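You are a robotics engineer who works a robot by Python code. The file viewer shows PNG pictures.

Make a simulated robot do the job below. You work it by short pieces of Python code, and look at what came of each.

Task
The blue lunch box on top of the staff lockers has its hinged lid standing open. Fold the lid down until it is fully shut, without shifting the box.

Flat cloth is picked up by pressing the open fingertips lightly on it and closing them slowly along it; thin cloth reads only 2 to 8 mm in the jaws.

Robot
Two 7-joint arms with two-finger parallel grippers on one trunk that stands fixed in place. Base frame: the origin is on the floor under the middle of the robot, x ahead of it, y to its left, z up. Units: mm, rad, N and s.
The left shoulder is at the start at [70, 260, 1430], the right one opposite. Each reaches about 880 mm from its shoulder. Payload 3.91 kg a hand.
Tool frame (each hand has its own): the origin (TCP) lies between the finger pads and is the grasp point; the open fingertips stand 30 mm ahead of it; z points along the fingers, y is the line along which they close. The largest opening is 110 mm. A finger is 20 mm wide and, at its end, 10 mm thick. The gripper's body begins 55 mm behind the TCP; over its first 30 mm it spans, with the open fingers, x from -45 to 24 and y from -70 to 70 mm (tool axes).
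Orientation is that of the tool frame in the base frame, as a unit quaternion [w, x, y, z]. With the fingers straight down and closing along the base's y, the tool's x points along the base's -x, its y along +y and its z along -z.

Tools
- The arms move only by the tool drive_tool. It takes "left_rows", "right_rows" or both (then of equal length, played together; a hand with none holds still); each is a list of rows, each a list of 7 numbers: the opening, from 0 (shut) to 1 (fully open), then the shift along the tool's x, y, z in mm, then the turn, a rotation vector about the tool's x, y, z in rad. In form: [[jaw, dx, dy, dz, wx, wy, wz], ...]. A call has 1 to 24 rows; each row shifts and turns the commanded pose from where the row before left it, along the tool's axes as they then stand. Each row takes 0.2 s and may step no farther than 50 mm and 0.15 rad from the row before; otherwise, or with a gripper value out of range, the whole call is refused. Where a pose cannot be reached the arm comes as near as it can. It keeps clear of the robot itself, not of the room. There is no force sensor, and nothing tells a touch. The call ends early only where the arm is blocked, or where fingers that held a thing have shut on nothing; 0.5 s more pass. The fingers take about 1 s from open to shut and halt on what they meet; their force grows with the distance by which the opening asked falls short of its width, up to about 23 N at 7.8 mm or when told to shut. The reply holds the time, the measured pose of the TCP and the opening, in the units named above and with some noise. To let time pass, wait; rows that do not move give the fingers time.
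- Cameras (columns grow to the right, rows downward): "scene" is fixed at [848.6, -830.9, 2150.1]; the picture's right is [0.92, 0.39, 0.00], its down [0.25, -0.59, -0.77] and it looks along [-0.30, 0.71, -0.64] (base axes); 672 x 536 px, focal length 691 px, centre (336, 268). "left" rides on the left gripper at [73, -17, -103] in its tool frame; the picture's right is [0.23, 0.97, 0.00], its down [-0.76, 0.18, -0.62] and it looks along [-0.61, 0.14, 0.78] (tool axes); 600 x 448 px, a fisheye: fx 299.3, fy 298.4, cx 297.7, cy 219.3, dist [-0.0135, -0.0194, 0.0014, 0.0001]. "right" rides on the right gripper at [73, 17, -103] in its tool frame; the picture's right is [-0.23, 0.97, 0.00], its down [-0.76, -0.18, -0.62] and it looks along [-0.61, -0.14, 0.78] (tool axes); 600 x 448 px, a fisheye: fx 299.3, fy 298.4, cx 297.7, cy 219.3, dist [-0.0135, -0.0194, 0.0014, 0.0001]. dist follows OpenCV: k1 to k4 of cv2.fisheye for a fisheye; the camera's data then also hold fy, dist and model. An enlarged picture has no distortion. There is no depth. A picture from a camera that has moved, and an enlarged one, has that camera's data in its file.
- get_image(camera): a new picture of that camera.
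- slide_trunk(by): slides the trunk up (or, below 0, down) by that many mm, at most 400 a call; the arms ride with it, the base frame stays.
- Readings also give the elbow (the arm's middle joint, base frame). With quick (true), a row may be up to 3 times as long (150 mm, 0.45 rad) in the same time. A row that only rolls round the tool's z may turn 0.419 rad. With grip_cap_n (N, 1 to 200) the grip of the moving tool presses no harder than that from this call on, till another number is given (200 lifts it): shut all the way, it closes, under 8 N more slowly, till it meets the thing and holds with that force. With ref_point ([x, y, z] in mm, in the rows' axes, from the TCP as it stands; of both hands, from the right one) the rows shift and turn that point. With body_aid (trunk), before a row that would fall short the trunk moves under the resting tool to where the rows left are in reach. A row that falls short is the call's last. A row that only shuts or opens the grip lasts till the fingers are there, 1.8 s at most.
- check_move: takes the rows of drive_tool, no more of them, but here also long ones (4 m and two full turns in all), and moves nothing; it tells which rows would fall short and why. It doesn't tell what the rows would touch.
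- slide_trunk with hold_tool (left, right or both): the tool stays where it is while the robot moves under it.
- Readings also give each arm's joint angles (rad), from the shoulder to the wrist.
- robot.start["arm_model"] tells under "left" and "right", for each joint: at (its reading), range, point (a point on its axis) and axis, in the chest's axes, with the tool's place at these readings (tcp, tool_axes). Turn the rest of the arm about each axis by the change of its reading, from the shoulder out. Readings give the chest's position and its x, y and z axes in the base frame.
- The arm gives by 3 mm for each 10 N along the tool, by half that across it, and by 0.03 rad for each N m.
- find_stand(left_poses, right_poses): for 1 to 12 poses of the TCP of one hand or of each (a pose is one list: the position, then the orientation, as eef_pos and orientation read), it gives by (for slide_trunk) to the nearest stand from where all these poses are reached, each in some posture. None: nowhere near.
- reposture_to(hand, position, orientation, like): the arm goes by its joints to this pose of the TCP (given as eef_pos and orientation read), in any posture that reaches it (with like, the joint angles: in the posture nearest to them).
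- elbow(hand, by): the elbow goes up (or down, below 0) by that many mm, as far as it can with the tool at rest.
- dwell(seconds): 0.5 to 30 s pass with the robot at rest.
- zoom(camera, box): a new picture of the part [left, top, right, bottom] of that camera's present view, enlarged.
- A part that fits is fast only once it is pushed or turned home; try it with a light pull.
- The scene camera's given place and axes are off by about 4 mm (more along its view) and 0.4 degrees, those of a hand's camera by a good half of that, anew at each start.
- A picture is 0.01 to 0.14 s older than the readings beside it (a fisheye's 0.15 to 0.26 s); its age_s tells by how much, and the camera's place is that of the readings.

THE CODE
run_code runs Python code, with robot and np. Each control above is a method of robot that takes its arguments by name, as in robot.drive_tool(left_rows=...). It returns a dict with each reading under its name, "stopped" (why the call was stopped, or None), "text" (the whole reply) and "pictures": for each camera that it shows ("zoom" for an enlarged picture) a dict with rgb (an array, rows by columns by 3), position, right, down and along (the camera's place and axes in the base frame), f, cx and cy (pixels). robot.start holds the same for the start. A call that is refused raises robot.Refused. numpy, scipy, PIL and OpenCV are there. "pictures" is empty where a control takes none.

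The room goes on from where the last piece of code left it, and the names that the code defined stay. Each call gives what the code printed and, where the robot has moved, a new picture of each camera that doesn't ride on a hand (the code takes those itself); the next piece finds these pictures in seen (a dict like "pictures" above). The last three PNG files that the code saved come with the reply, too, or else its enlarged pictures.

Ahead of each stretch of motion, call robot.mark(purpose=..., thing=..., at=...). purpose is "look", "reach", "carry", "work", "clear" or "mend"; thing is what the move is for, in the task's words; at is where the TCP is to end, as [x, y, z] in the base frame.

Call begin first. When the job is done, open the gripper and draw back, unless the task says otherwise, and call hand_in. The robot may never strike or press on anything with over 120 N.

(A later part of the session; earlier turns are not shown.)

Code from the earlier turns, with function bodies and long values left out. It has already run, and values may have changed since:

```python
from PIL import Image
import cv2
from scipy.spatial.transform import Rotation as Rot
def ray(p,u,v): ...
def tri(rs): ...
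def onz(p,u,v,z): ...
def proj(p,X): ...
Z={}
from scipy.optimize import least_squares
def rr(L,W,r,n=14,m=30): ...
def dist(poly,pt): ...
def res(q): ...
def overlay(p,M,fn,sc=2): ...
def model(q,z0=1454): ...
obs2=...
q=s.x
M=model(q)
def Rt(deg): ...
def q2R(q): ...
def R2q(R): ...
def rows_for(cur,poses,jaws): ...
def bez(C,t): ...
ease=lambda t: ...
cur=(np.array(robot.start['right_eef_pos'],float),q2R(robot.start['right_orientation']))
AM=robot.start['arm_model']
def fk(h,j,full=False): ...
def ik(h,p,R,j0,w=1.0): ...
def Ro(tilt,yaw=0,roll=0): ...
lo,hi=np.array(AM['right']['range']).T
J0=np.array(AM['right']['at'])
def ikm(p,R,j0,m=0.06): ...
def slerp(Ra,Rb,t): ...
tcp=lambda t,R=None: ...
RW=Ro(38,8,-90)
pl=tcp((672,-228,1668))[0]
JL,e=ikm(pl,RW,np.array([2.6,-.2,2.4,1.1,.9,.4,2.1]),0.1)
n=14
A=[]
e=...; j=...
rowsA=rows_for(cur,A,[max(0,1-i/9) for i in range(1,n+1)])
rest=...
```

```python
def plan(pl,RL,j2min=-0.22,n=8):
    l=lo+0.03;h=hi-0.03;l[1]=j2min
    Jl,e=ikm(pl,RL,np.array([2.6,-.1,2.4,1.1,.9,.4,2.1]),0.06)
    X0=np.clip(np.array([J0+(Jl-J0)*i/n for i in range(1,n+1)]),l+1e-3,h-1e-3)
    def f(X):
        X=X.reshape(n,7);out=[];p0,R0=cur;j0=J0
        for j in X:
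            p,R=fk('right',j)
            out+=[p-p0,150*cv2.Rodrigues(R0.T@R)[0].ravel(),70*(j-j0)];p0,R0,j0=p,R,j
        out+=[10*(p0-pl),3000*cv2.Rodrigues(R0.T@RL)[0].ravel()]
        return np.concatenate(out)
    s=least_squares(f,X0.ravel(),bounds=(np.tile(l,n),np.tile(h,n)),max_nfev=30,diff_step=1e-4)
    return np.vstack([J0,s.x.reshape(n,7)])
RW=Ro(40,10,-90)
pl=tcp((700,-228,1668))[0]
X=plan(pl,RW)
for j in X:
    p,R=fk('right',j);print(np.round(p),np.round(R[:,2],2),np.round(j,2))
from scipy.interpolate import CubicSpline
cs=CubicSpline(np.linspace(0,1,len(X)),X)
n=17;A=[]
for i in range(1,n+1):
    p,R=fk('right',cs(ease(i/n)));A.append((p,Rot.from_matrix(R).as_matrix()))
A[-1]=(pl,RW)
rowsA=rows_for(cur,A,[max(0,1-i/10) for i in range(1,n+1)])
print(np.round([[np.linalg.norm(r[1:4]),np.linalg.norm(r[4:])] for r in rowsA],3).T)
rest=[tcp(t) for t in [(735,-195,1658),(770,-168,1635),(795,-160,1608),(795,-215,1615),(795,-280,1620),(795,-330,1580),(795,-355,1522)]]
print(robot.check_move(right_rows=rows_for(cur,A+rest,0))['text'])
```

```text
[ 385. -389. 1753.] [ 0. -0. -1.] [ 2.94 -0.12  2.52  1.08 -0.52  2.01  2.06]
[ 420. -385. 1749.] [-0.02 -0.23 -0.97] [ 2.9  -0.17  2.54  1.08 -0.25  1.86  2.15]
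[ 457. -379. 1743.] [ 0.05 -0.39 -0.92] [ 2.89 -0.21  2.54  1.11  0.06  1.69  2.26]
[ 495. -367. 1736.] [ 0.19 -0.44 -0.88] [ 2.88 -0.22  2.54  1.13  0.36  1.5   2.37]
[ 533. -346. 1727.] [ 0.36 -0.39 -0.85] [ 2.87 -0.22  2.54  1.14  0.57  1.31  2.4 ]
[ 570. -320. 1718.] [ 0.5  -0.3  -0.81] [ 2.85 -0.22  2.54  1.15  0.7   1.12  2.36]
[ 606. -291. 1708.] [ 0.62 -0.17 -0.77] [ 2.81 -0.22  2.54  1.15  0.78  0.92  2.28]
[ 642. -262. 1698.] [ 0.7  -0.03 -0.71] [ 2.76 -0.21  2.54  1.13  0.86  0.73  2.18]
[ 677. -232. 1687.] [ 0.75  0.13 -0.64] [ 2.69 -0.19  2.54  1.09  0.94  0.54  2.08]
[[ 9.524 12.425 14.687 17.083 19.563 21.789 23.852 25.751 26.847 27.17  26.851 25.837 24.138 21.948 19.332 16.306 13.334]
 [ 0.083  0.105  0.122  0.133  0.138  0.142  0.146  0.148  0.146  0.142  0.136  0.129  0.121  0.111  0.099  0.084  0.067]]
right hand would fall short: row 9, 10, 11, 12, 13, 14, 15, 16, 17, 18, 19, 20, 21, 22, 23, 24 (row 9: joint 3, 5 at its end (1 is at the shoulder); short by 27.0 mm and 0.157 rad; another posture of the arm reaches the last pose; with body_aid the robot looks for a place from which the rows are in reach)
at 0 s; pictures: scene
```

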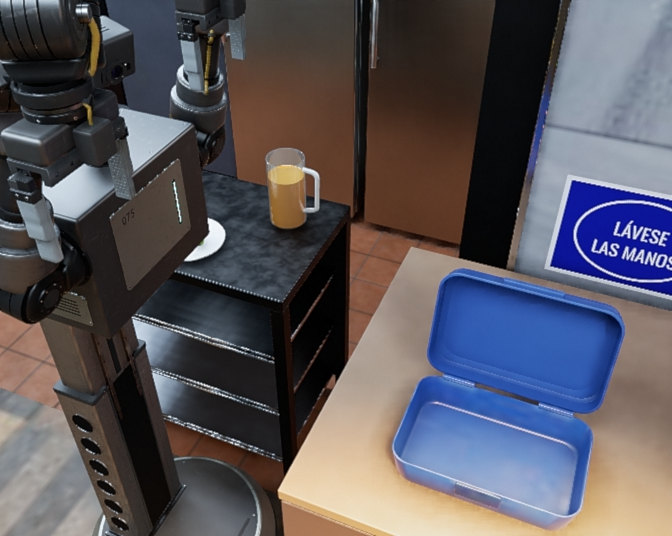

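```python
JL,e=ikm(pl,RW,X[-1],0.08);print(JL,e)
for n in [8,11,14,17]:
    A=[]
    for i in range(1,n+1):
        p,R=fk('right',J0+(JL-J0)*i/n);A.append((p,Rot.from_matrix(R).as_matrix()))
    A[-1]=(pl,RW)
    print(n,robot.check_move(right_rows=rows_for(cur,A+rest,0))['text'])
print(np.round([a[0] for a in A]))
print(np.round([[np.linalg.norm(r[1:4]),np.linalg.norm(r[4:])] for r in rows_for(cur,A,0)],3).T)
print(robot.find_stand(right_poses=[list(map(float,p))+list(map(float,R2q(R))) for p,R in [A[-1]]+rest])['text'])
j=JL
for p,R in rest:
    j,e=ikm(p,R,j,0.03);print(np.round(p),np.round(j,2),round(e,1),np.round(fk('right',j,True)[2][3]))
```

```text
[ 2.67113647 -0.19763867  2.48563     1.06731045  0.98888147  0.51477335  2.11351946] 0.0005546902280001728
8 every row is in reach
11 every row is in reach
14 every row is in reach
17 every row is in reach
[[ 399. -402. 1750.]
 [ 415. -413. 1748.]
 [ 433. -422. 1746.]
 [ 453. -428. 1745.]
 [ 474. -431. 1744.]
 [ 497. -432. 1743.]
 [ 520. -429. 1741.]
 [ 543. -422. 1739.]
 [ 567. -412. 1736.]
 [ 589. -398. 1732.]
 [ 609. -381. 1727.]
 [ 628. -362. 1722.]
 [ 644. -339. 1715.]
 [ 658. -315. 1709.]
 [ 668. -288. 1701.]
 [ 674. -260. 1694.]
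 [ 677. -232. 1687.]]
[[18.513 19.617 20.244 20.978 21.795 22.67  23.576 24.489 25.385 26.239 27.031 27.739 28.347 28.837 29.195 29.409 29.471]
 [ 0.127  0.125  0.125  0.124  0.123  0.122  0.122  0.121  0.121  0.12   0.12   0.12   0.12   0.12   0.12   0.12   0.12 ]]
by: 0.0
[ 712. -199. 1677.] [ 2.57 -0.2   2.54  0.9   0.95  0.56  2.21] 0.0 [ 292. -203. 1733.]
[ 747. -172. 1654.] [ 2.45 -0.2   2.54  0.72  0.94  0.58  2.3 ] 0.0 [ 327. -203. 1704.]
[ 772. -164. 1627.] [ 2.37 -0.19  2.54  0.64  0.9   0.57  2.32] 0.0 [ 350. -205. 1681.]
[ 772. -219. 1634.] [ 2.37 -0.1   2.53  0.61  0.94  0.59  2.27] 0.0 [ 352. -241. 1683.]
[ 772. -284. 1639.] [2.32 0.05 2.54 0.46 1.01 0.65 2.26] 0.0 [ 362. -297. 1669.]
[ 772. -334. 1599.] [2.33 0.04 2.39 0.68 1.02 0.44 2.13] 0.0 [ 358. -298. 1674.]
[ 772. -359. 1541.] [2.3  0.   2.31 0.91 1.   0.25 1.99] 0.0 [ 364. -283. 1668.]
at 0 s; pictures: scene
```

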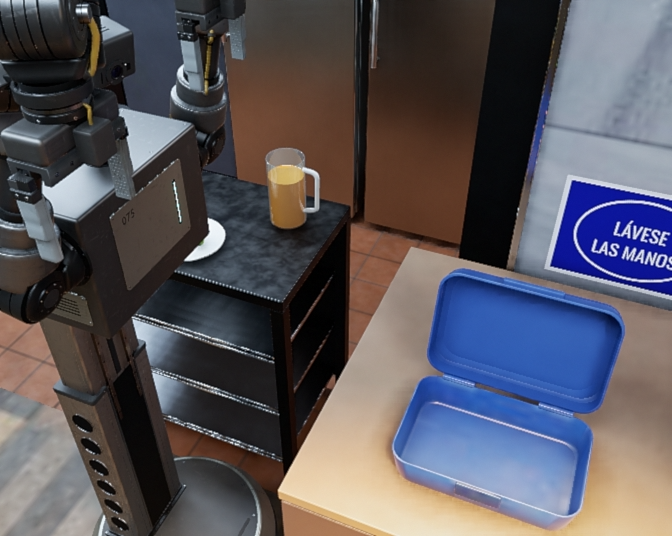

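```python
w=np.r_[0.5,0.85,np.ones(14),0.85,0.5];ts=np.cumsum(w)/w.sum()
A=[]
for t in ts:
    p,R=fk('right',J0+(JL-J0)*t);A.append((p,Rot.from_matrix(R).as_matrix()))
A[-1]=(pl,RW)
rowsA=rows_for(cur,A,[max(0,1-i/12) for i in range(1,len(A)+1)])
c=robot.check_move(right_rows=rowsA)['text'];print(c)
if 'every row' in c:
    robot.mark(purpose='reach',thing='hinged lid of the blue lunch box',at=[float(a) for a in pl])
    r=robot.drive_tool(right_rows=rowsA);print(r['text']);cur=A[-1]
    H1=robot.get_image(camera='right')['pictures']['right']
    Image.fromarray(H1['rgb']).resize((1200,896),Image.LANCZOS).save('r.png');overlay(H1,M,'o.png')
```

```text
every row is in reach
time: 4.2
left_eef_pos: [316.2, -5.3, 1751.8]
left_orientation: [-0.001, 0.0, 1.0, 0.0]
left_grip_width: 109.9
left_joint angles: [2.897, -0.031, -2.135, 1.011, 0.452, 2.011, -1.731]
left_elbow: [178.0, 223.6, 1792.8]
right_eef_pos: [680.0, -233.6, 1687.7]
right_orientation: [-0.325, 0.693, -0.583, 0.272]
right_grip_width: 0.0
right_joint angles: [2.616, -0.225, 2.323, 0.993, 1.141, 0.428, 2.232]
right_elbow: [277.9, -198.8, 1742.5]
right joints allow a turn about the tool's z of: [0.873, -5.411]
trunk travel left (down, up): [-940.0, 0.0]
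chest position: [-0.7, 0.3, 1430.6]
chest axes: [[1.0, 0.0, -0.0002], [0.0, 1.0, 0.0001], [0.0002, -0.0001, 1.0]]
at 4 s; pictures: scene, r.png, o.png
```

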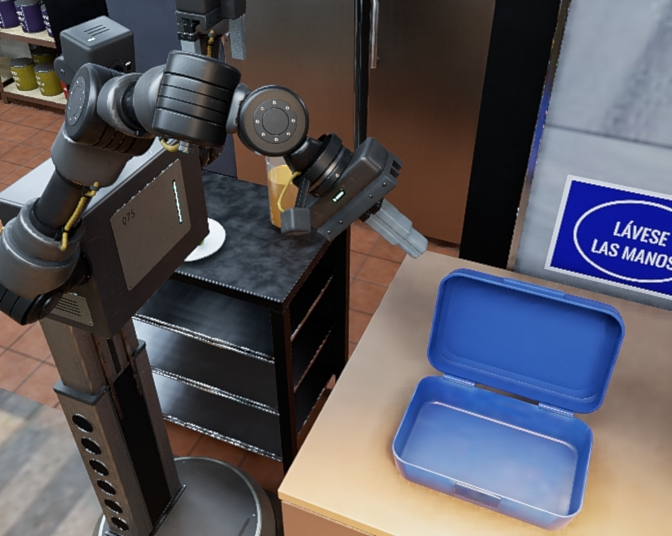

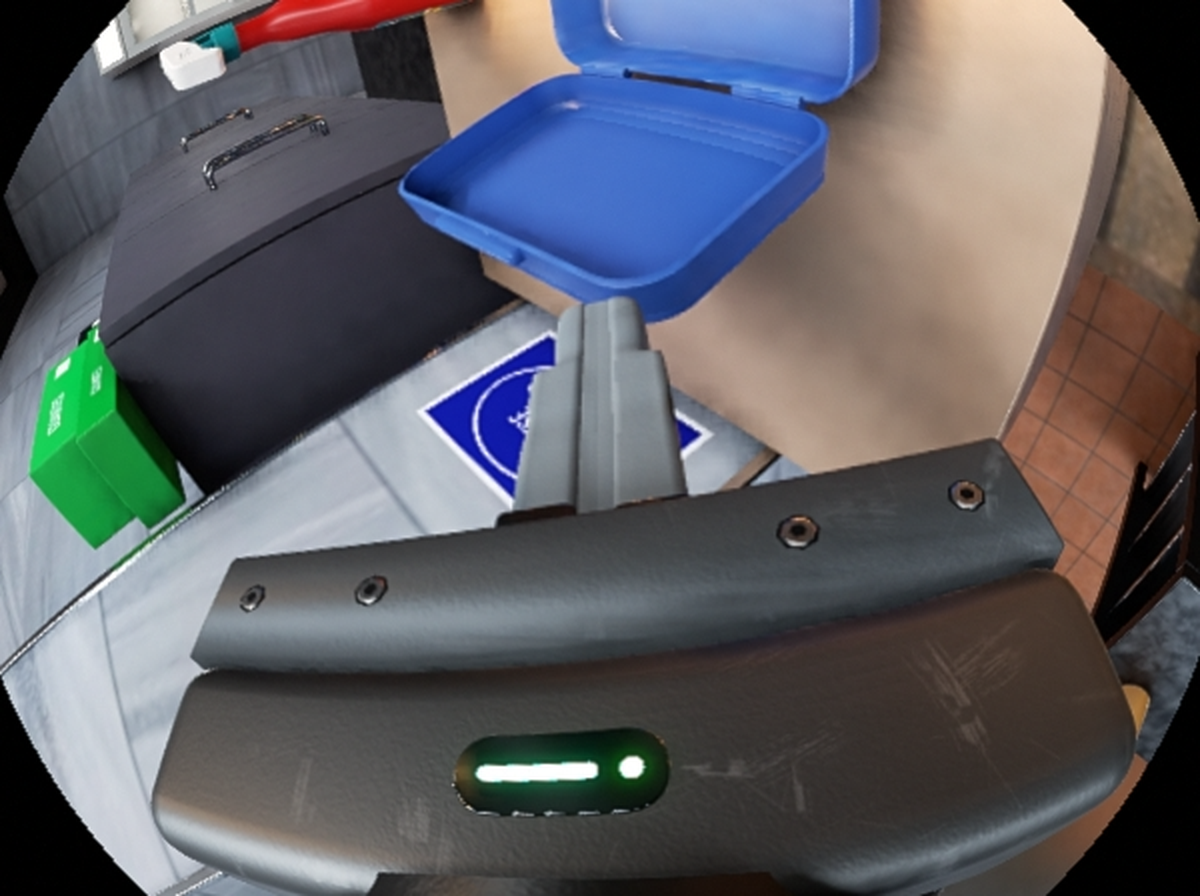

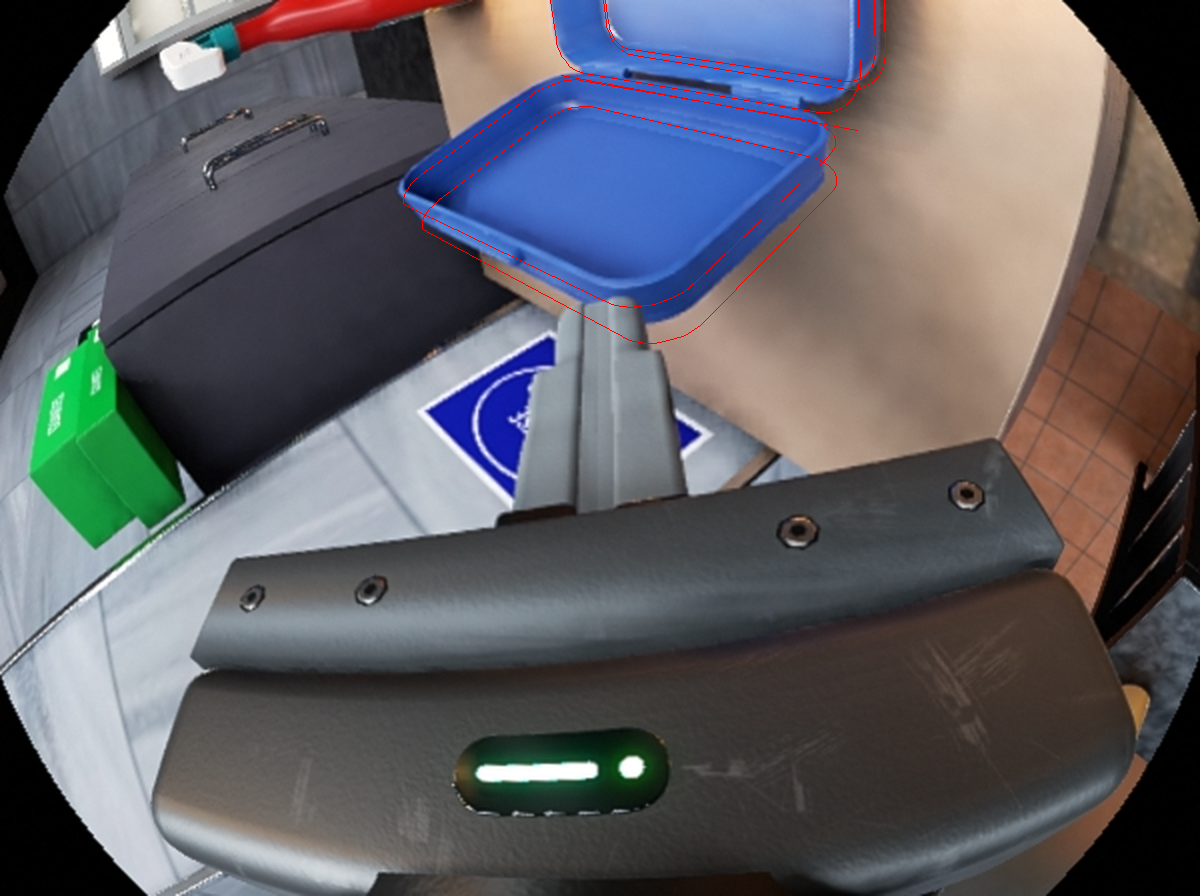

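```python
g=robot.get_image(camera='right');H1=g['pictures']['right'];print(g['text'])
print(H1['position'],pl+RW@np.array([73,17,-103]),R2q(RW))
def finger(p,R):
    return {'tip':np.array([[10,10,30],[10,-10,30],[-10,-10,30],[-10,10,30],[10,10,30]])@R.T+p,
      'body':np.array([[24,70,-55],[24,-70,-55],[-45,-70,-55],[-45,70,-55],[24,70,-55]])@R.T+p,
      'ax':np.array([[10,0,30],[10,0,-55]])@R.T+p}
F=finger(np.array(r['right_eef_pos']),q2R(r['right_orientation']))
Z['h']=robot.zoom(camera='right',box=[190,0,450,200])['pictures']['zoom']
Z['s']=robot.zoom(camera='scene',box=[300,130,500,300])['pictures']['zoom']
Image.fromarray(Z['h']['rgb']).resize((1200,896),Image.LANCZOS).save('h.png');print(Z['h']['rgb'].shape)
overlay(Z['h'],{**M,**F},'o.png');overlay(Z['s'],{**M,**F},'o2.png')
```

```text
taken
[ 604.8 -320.3 1740.5] [ 601.57887381 -319.48044269 1740.46799656] [np.float64(-0.32374437096706465), np.float64(0.6942720440148838), np.float64(-0.5825634160695855), np.float64(0.2716537822741844)]
(600, 600, 3)
at 4 s; pictures: h.png, o.png, o2.png
```

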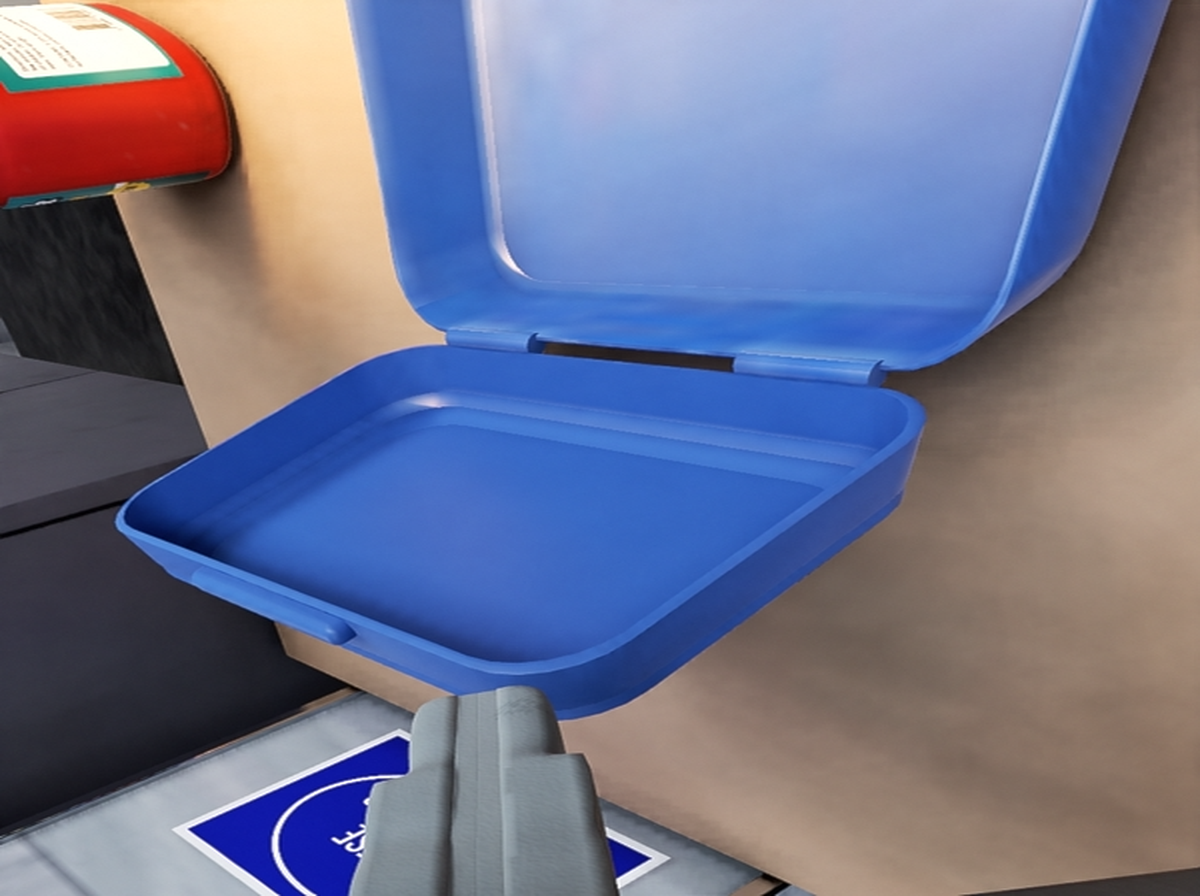

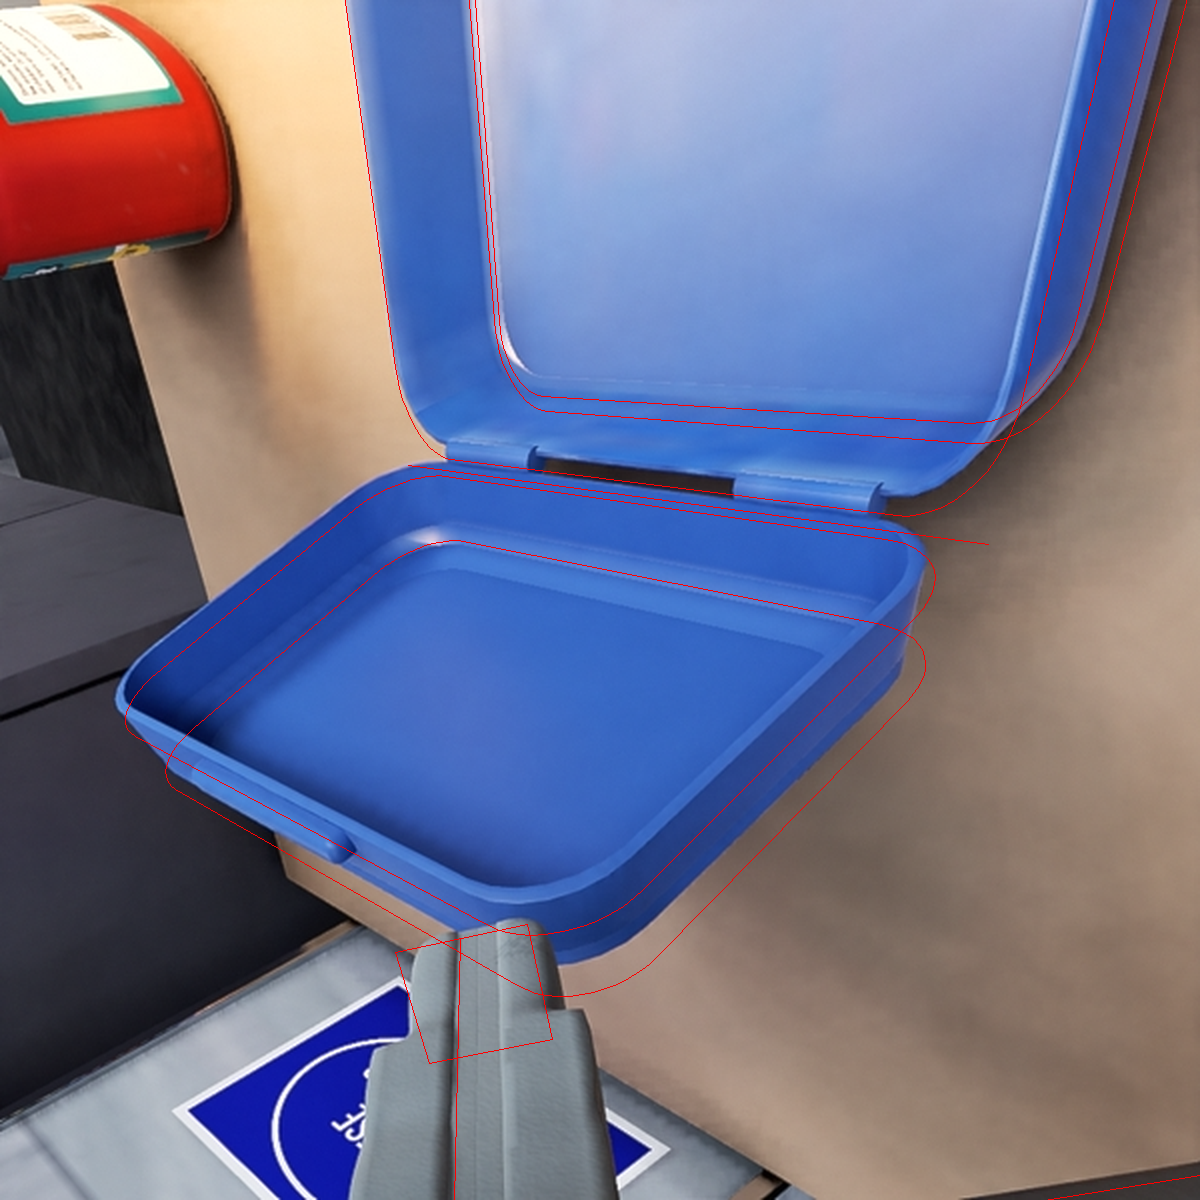

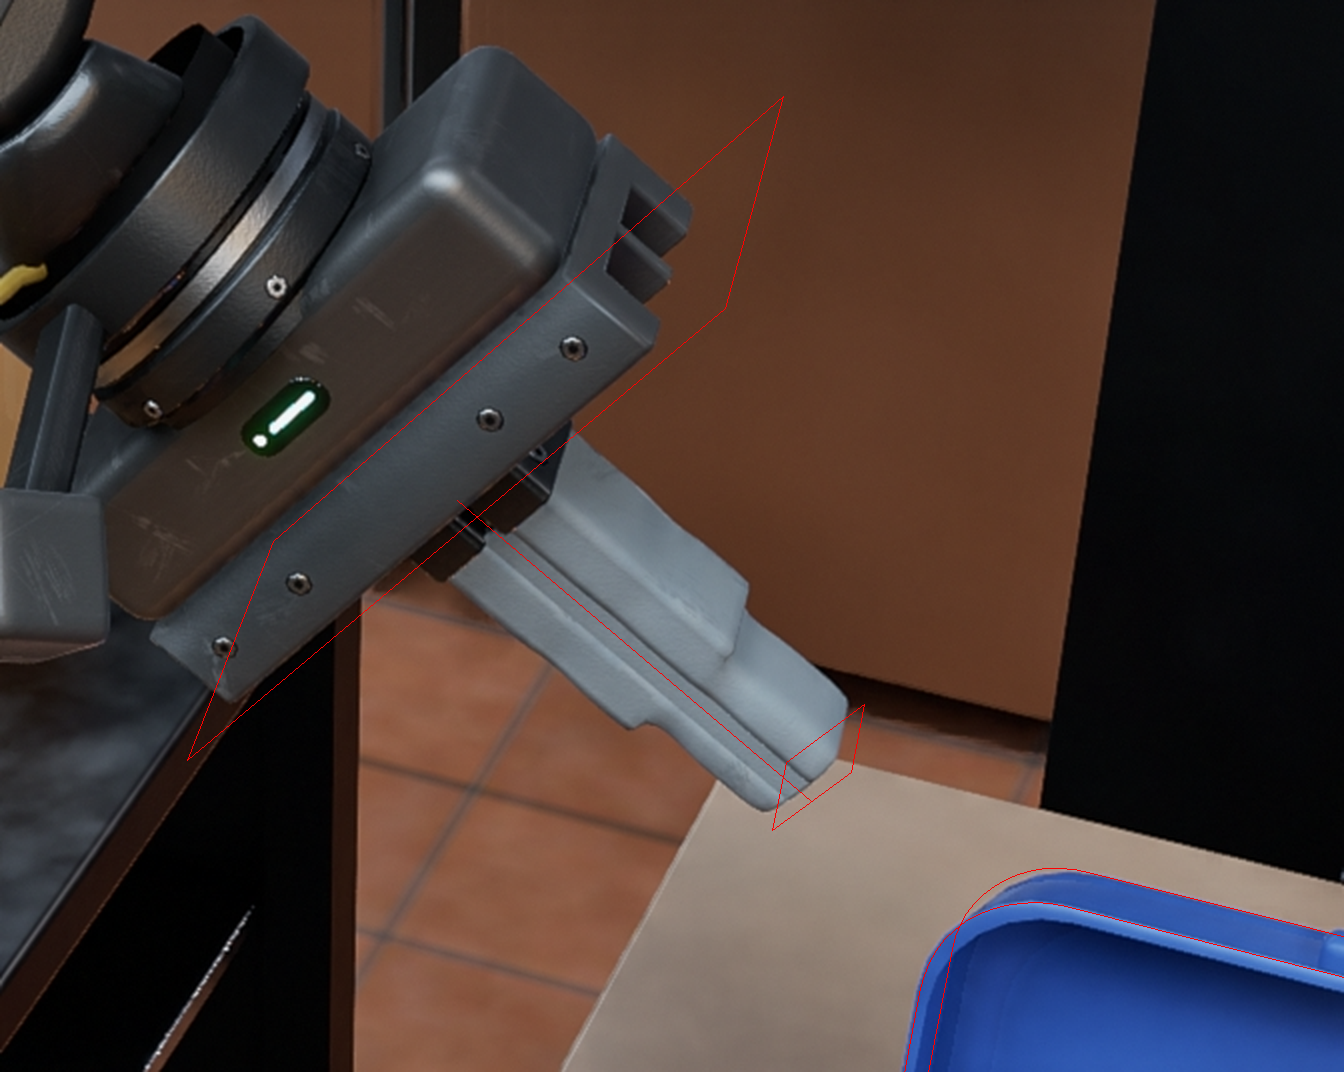

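```python
hh=lambda L:[(u/2-.25,v/2-.25) for u,v in L]
obs=obs2+[('h','lrim',hh([(116,698),(130,665),(240,575),(350,492),(400,467),(440,461),(600,481),(730,498),(900,523),(925,552),(915,585),(800,700),(620,868),(570,893),(520,900),(470,888),(380,845),(250,778),(135,720)])),
('h','rim',hh([(350,0),(375,190),(397,365),(415,418),(440,442),(600,463),(720,476),(900,496),(940,487),(980,450),(1005,385),(1050,190),(1092,10)])),
('h','bot',hh([(1165,15),(1130,170),(1090,320),(1065,368)])),
('h','hinge',hh([(447,452),(535,461),(737,488),(878,502)])),
('h','ltop',hh([(570,963),(620,942),(700,872),(800,775),(895,675)])),
('h','lin',hh([(460,568),(600,600),(800,647),(400,585),(300,665)])),
('b','lin',[(100,303),(300,362),(370,367),(410,335)]),('a','lin',[(260,412),(450,467),(215,370)])]
def model2(x):
    q=x[:14];M=model(q,x[14])
    cx,cy,yaw,L,W,H,r,ang,T,ho,hz,ins,rb,fi=q
    R=Rot.from_euler('z',yaw).as_matrix();c=np.array([cx,cy,x[14]]);h=np.array([0,W/2+ho,H+hz]);Rl=Rot.from_euler('x',-ang).as_matrix()
    f=lambda o,z:np.c_[o,np.full(len(o),z)]
    lid=lambda X:((X-h)@Rl.T+h)@R.T+c
    M['ltop']=lid(f(rr(L-2*x[15],W-2*x[15],r-x[15]),H+T))
    M['lin']=lid(f(rr(L-2*x[16],W-2*x[16],x[18]),H+x[17]))
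    return M
def adj(p,d):
    R=Rot.from_rotvec(d[3:]).as_matrix();o=dict(p);o['position']=p['position']+d[:3]
    for k in ['right','down','along']:o[k]=R@p[k]
    return o
pm,Rm=np.array(r['right_eef_pos']),q2R(r['right_orientation'])
def res2(x):
    M=model2(x);ds,dh=x[19:25],x[25:31];out=[]
    for n,k,pts in obs:
        pl_=proj(adj(Z[n],dh if n=='h' else ds),M[k]);out+=[dist(pl_,np.array(p,float))/1.5 for p in pts]
    tip=pm+Rm@[9,0,29.5]
    out+=list((proj(adj(Z['h'],dh),tip)[0]-[238,464])/3)+list((proj(adj(Z['s'],ds),tip)[0]-[402,395])/3)
    out+=list(ds[:3]/4)+list(ds[3:]/.007)+list(dh[:3]/2.5)+list(dh[3:]/.005)
    return np.array(out)
x0=np.r_[q,1454,2,15,22,15,np.zeros(12)]
s=least_squares(res2,x0,x_scale=np.r_[10,10,.1,10,10,10,5,.1,5,2,2,2,5,2,5,2,2,2,2,[3,3,3,.005,.005,.005]*2],max_nfev=40)
x=s.x;print(np.round(x,3),np.round(s.fun,1))
M=model2(x);print(M['hinge'],M['lrim'].max(0),M['ltop'].max(0))
overlay(adj(Z['h'],x[25:31]),{**M,**F},'o.png')
```

```text
[ 829.068 -319.962   -0.001  208.334  137.246   41.334   23.603    1.836   21.307    3.003   -0.192    5.748   23.318    4.283 1458.924    1.928
   12.693   27.194   25.106    0.651   -2.086   -4.501    0.005   -0.      -0.001   -1.537    0.734    3.52    -0.003   -0.006    0.001] [ 0.9  0.5  0.9  0.4  0.6  0.2  0.4  1.7  0.8  0.   0.3  0.9  0.   0.2  0.4  0.2  0.3  1.3  1.1  0.3  0.   0.1  0.5  1.3  1.7  1.5  0.3  1.   0.4
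  0.9  0.5  1.5  0.5  1.3  0.2  0.3  1.4  0.9  1.1  1.8  0.4  1.1  3.2  0.4  1.4  0.9  0.7  1.2  0.1  2.2  0.2  1.7  0.1  0.1  0.3  0.3  0.9  0.
  0.3  0.5  0.2  0.2  0.9  0.7  0.1  1.3  0.8  0.6  0.4  0.3  1.8  1.3  0.7  1.2  1.4  0.1  0.2  0.2  0.2  0.9  0.4  0.9  0.6  0.4  2.3  0.2  2.
  0.2  2.5  0.2  0.3  0.3  1.2  2.5  1.2  0.4  0.4  0.8  1.1  0.3  0.3  0.7  0.2  0.1  0.1  0.6  0.2  1.3  0.8  0.2  0.5  1.   0.2  0.5  1.2  1.2
  1.   0.4  0.5  0.6  0.8  0.3  0.3  1.4  0.9  1.7  1.6  1.1  0.5  1.2  1.3  1.4  0.4  1.1  0.8  2.2  0.4  0.9  0.2  0.3  1.3  0.4  0.2  0.1  0.1
  0.8  2.8  3.1  1.2  0.6  2.   3.4  0.1 -0.1 -0.1 -0.3 -0.3  0.2 -0.5 -1.1  0.7 -0.  -0.1 -0.6  0.3  1.4 -0.7 -1.2  0.2]
[[ 724.94251757 -248.27521057 1500.0660011 ]
 [ 933.27626964 -248.3965297  1500.0660011 ]] [ 933.29419545 -211.31475039 1635.35311321] [ 931.37793679 -191.25942449 1627.90327379]
at 4 s; pictures: o.png
```

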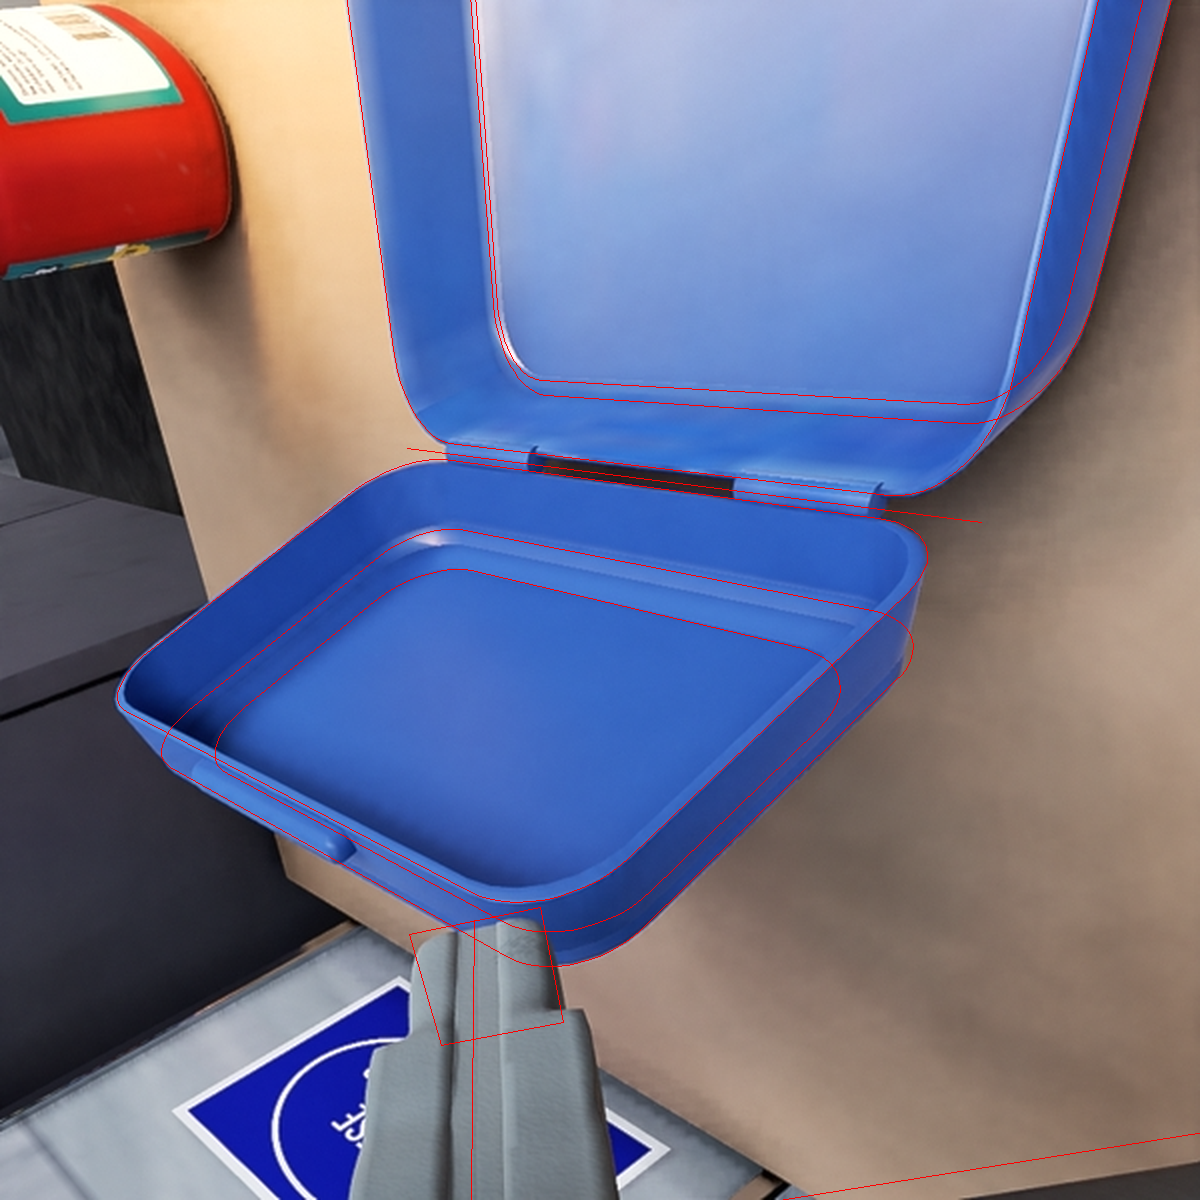

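```python
from scipy.spatial import ConvexHull
HY,HZ,BX=-248.3,1500.0,829.0;L_,W_=208.3,137.2;TT=28.5
f3=lambda o,z:np.c_[o[:,0],o[:,1]-W_/2-3,np.full(len(o),z)]
hull=ConvexHull(np.vstack([f3(rr(L_,W_,23.6),0),f3(rr(L_-4,W_-4,22),21.5),f3(rr(L_-22,W_-22,20),TT)])).equations
def sd(X,ang):
    Y=(X-[BX,HY,HZ])@Rot.from_euler('x',-ang,degrees=True).as_matrix()
    return (Y@hull[:,:3].T+hull[:,3]).max(1),Y
FG=np.vstack([np.c_[rr(20 if zz<29 else 16,2*(8 if zz>=29 else 10 if zz>2 else 14+(2-zz)*.05),3,4),np.full(17,zz)] for zz in [30]+list(range(27,-56,-3))])
gx=np.mgrid[-45:24:6j,-70:70:9j,-115:-55:5j].reshape(3,-1).T
BD=np.vstack([gx,np.mgrid[55:95:3j,-5:40:3j,-130:-90:3j].reshape(3,-1).T])
def touch(ang,R,rad=113,xt=805,extra=0):
    Rl=Rot.from_euler('x',-ang,degrees=True).as_matrix();a,b=20,90
    pos=lambda o:np.array([xt,HY,HZ])+Rl@[0,-rad,o]-30*R[:,2]
    for _ in range(14):
        m=(a+b)/2
        if sd(FG@R.T+pos(m),ang)[0].min()<0:a=m
        else:b=m
    return pos(b+extra)
RS=Ro(37,4,-90)
for ang in [105,95,85,70,55,40,25,10,0]:
    p=touch(ang,RS);d,Y=sd(FG@RS.T+p,ang)
    print(ang,np.round(p,1),np.round(Y[d.argmin()]),np.round(FG[d.argmin()]),round(sd(BD@RS.T+p,ang)[0].min()))
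pb=touch(105,RS,extra=12)
n=9
B=[(bez([cur[0],[715,-175,1680],[775,-140,1640],pb],i/n),slerp(cur[1],RS,i/n)) for i in range(1,n+1)]
for p,R in B:print(np.round(p),round(sd(FG@R.T+p,105)[0].min()),round(sd(BD@R.T+p,105)[0].min()))
print(robot.check_move(right_rows=rows_for(cur,B+[(touch(a,RS),RS) for a in np.linspace(105,-2,14)],0))['text'])
```

```text
105 [ 781.1 -176.  1615.2] [ -71. -130.   28.] [ 10.  12. -21.] 9
95 [ 781.1 -197.5 1626.9] [ -66. -129.   28.] [ 10.  12. -15.] 12
85 [ 781.1 -220.1 1634.1] [ -61. -128.   29.] [10. 12. -9.] 15
70 [ 781.1 -251.3 1637.8] [ -31. -112.   29.] [10.  8. 27.] 19
55 [ 781.1 -282.3 1633.4] [ -31. -115.   29.] [10.  8. 27.] 24
40 [ 781.1 -311.6 1620.4] [ -31. -118.   29.] [10.  8. 27.] 24
25 [ 781.1 -336.5 1599.9] [ -32. -119.   29.] [ 8. 10. 27.] 27
10 [ 781.1 -355.  1573. ] [ -32. -119.   29.] [ 7. 10. 27.] 30
0 [ 781.1 -363.  1552.9] [ -28. -118.   29.] [ 5.  8. 30.] 31
[ 691. -214. 1684.] 34 106
[ 705. -198. 1678.] 27 96
[ 720. -184. 1671.] 20 84
[ 734. -172. 1662.] 15 71
[ 748. -164. 1653.] 19 58
[ 760. -158. 1642.] 20 44
[ 770. -157. 1632.] 20 31
[ 777. -158. 1622.] 17 19
[ 781. -164. 1612.] 11 10
every row is in reach
at 4 s; pictures: scene
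```

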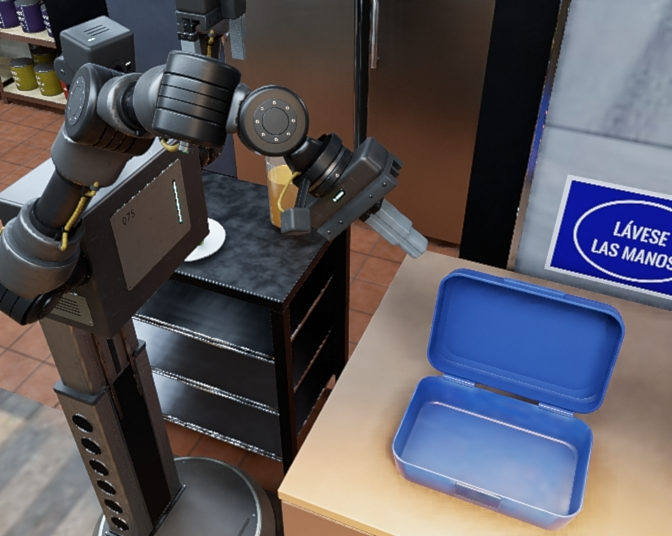

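```python
def build(tilt,yaw,xt,rad0=122):
    RS=Ro(tilt,yaw,-90)
    radf=lambda a:np.interp(a,[0,70,105],[108,118,rad0])
    pb=touch(105,RS,rad0,xt,extra=10);n=9
    B=[(bez([cur[0],[715,-175,1682],[pb[0]-5,-140,1645],pb],i/n),slerp(cur[1],RS,i/n)) for i in range(1,n+1)]
    return RS,B,lambda a,e=0:(touch(a,RS,radf(a),xt,e),RS)
for tilt,yaw,xt in [(37,0,810),(37,-4,810),(37,-8,812),(35,-6,820)]:
    RS,B,arc=build(tilt,yaw,xt)
    o=[]
    for a in [105,95,85]:
        p=arc(a)[0];d,Y=sd(FG@RS.T+p,a);o.append((np.round(Y[d.argmin()]).tolist(),round(sd(BD@RS.T+p,a)[0].min())))
    print(tilt,yaw,xt,o,[round(min(sd(G@R.T+p,105)[0].min() for p,R in B[:-1])) for G in (FG,BD)])
    print(robot.check_move(right_rows=rows_for(cur,B+[arc(a) for a in np.linspace(105,-2,14)],0))['text'])
    print(np.round(ikm(*B[-1],np.array(r['right_joint angles']),0.02)[0],2))
```

```text
37 0 810 [([-20.0, -128.0, 29.0], 12), ([-20.0, -129.0, 29.0], 15), ([-26.0, -117.0, 29.0], 17)] [16, 23]
every row is in reach
[ 2.35 -0.28  2.42  0.69  0.8   0.53  2.45]
37 -4 810 [([-20.0, -128.0, 29.0], 15), ([-18.0, -127.0, 29.0], 17), ([-26.0, -117.0, 29.0], 19)] [16, 25]
every row is in reach
[ 2.35 -0.3   2.42  0.68  0.76  0.58  2.5 ]
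37 -8 812 [([-19.0, -128.0, 29.0], 16), ([-17.0, -127.0, 29.0], 17), ([-17.0, -128.0, 29.0], 18)] [16, 26]
right hand would fall short: row 5, 6, 7, 8, 9 (row 5: the arm would meet the robot's body; short by 6.0 mm and 0.017 rad; another posture of the arm reaches the last pose; with body_aid the robot looks for a place from which the rows are in reach)
[ 2.33 -0.31  2.43  0.65  0.71  0.65  2.54]
35 -6 820 [([-11.0, -128.0, 29.0], 8), ([-8.0, -127.0, 29.0], 9), ([-16.0, -117.0, 29.0], 11)] [16, 19]
right hand would fall short: row 5, 7, 8, 9 (row 5: the arm would meet the robot's body; short by 8.0 mm and 0.017 rad; another posture of the arm reaches the last pose; with body_aid the robot looks for a place from which the rows are in reach)
[ 2.32 -0.32  2.4   0.67  0.71  0.57  2.51]
at 4 s; pictures: scene
```

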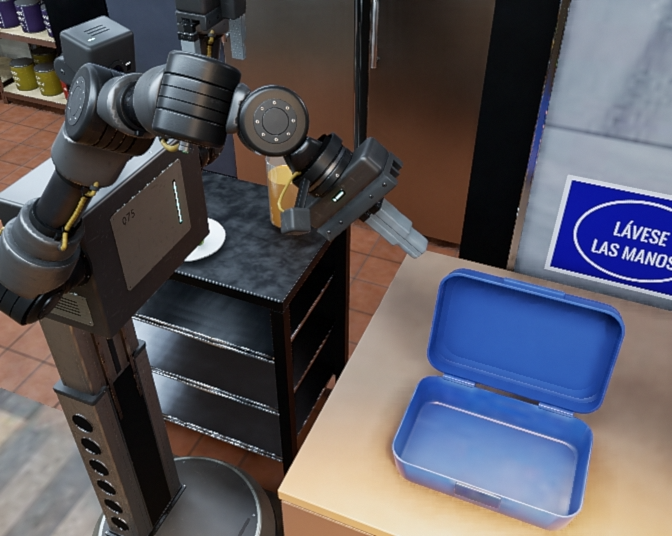

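```python
RS,B,arc=build(37,0,808,121)
def go(poses,jaw=0):
    global cur,r
    rows=rows_for(cur,poses,jaw)
    c=robot.check_move(right_rows=rows)['text']
    if 'every row' not in c: print(c);return False
    r=robot.drive_tool(right_rows=rows);cur=poses[-1]
    print(r['stopped'],'cmd',np.round(cur[0],1),'meas',r['right_eef_pos'],'rot err',np.round(Rot.from_matrix(q2R(r['right_orientation'])@cur[1].T).as_rotvec(),3),r['right_joint angles'],r['right_grip_width'])
    return r['stopped'] is None
def Mang(a):
    y=x.copy();y[7]=np.radians(a);return model2(y)
def look(a):
    global H,ZS
    H=robot.get_image(camera='right')['pictures']['right']
    ZS=robot.zoom(camera='scene',box=[370,250,650,536])['pictures']['zoom']
    m=Mang(a);m={k:m[k] for k in ['rim','bot','lrim']}
    overlay(adj(H,x[25:31]),m,'o.png');overlay(adj(ZS,x[19:25]),m,'o2.png')
robot.mark(purpose='reach',thing='hinged lid of the blue lunch box',at=[float(a) for a in B[-1][0]])
go(B);look(105.2)
```

```text
None cmd [ 784.  -167.7 1621.7] meas [785.2, -168.5, 1621.0] rot err [ 0.003 -0.002 -0.   ] [2.325, -0.288, 2.302, 0.646, 0.909, 0.471, 2.557] 0.0
at 6 s; pictures: scene, o.png, o2.png
```

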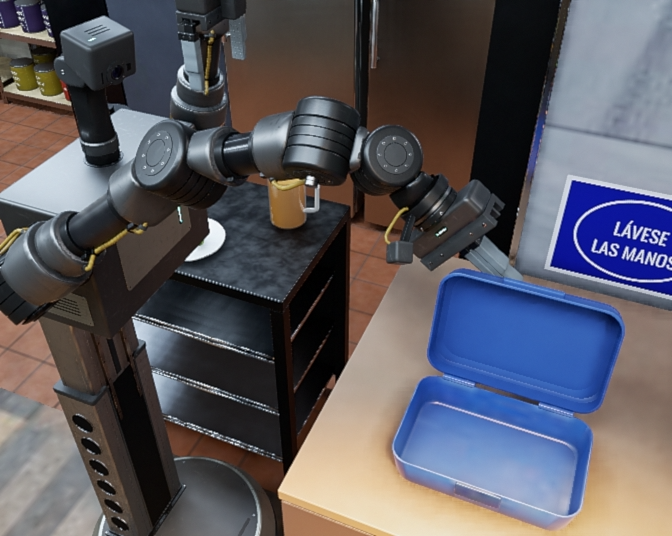

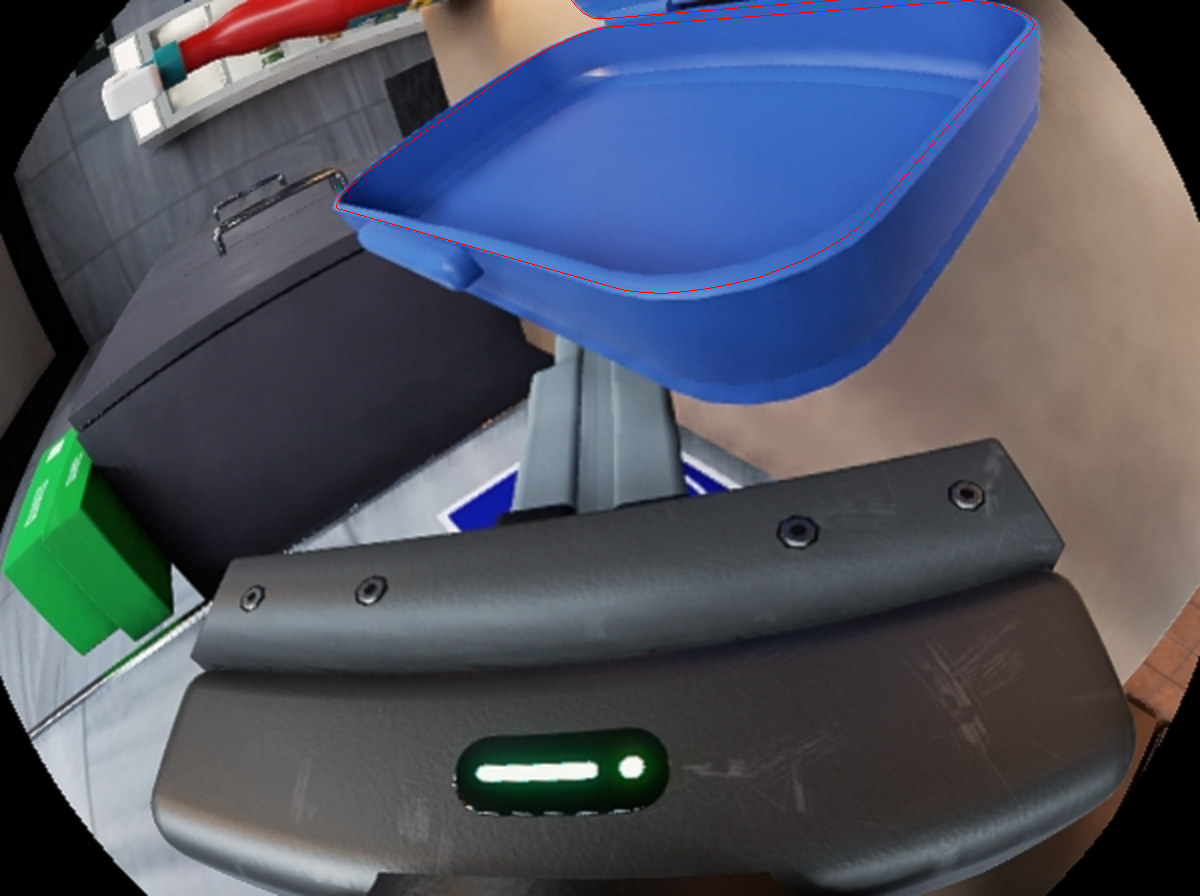

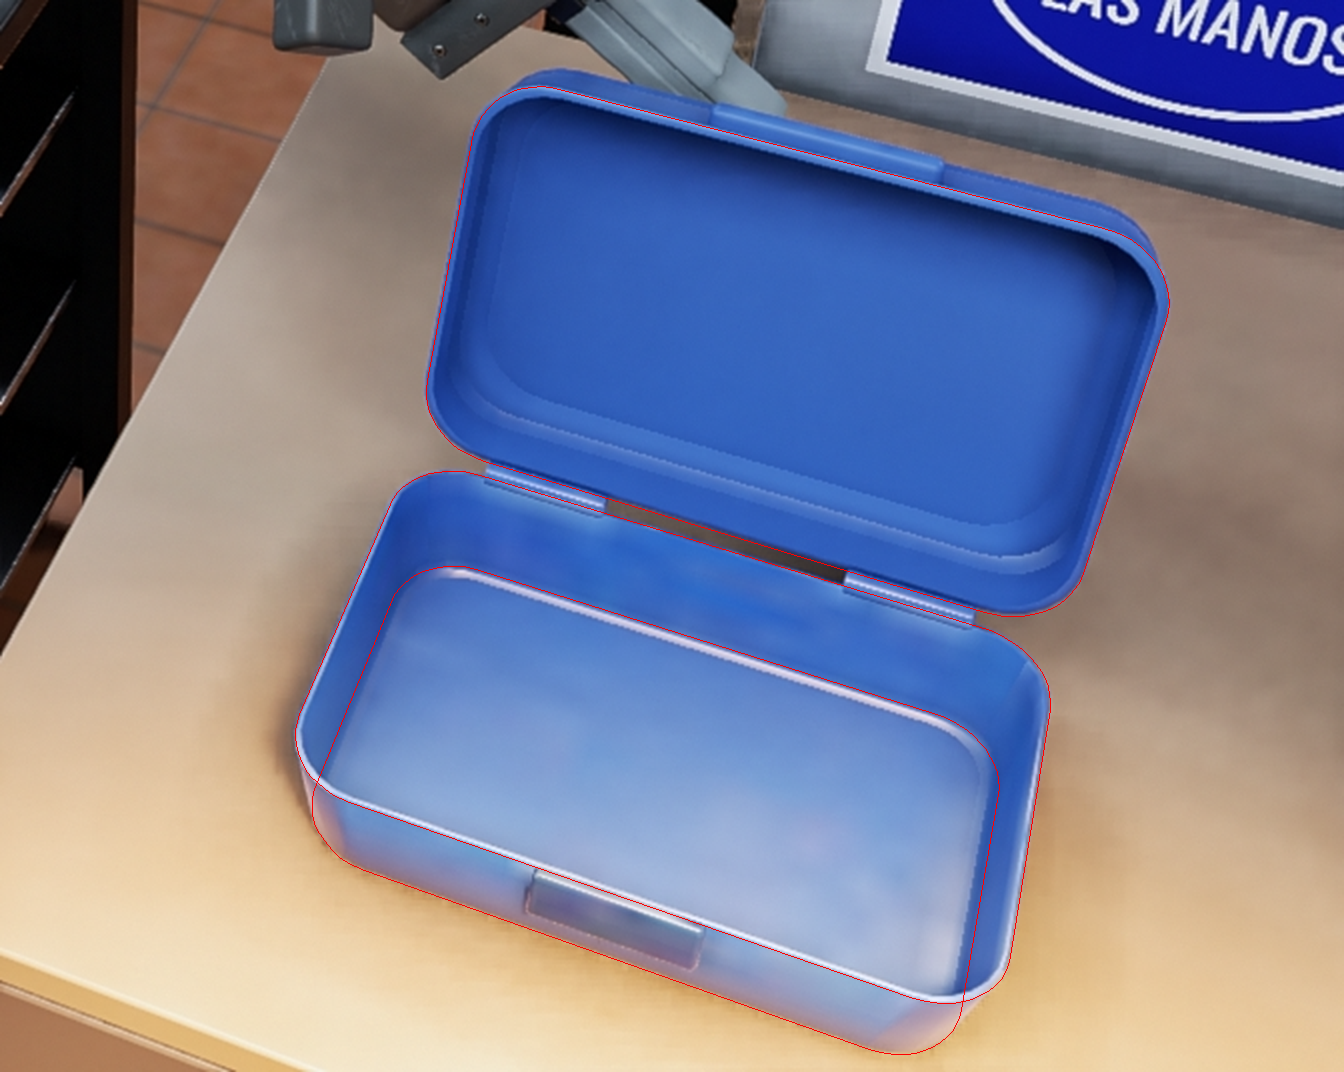

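```python
C=[arc(105,5)]+[arc(a) for a in [105,102.5,99.5,96,92,88,84,80,76,72,68,65]]
robot.mark(purpose='work',thing='hinged lid of the blue lunch box',at=[float(a) for a in arc(0)[0]])
go(C);look(65)
```

```text
None cmd [ 784.  -262.2 1641. ] meas [784.3, -262.4, 1640.4] rot err [0.003 0.002 0.001] [2.328, -0.103, 2.32, 0.562, 0.955, 0.511, 2.452] 0.0
at 10 s; pictures: scene, o.png, o2.png
```

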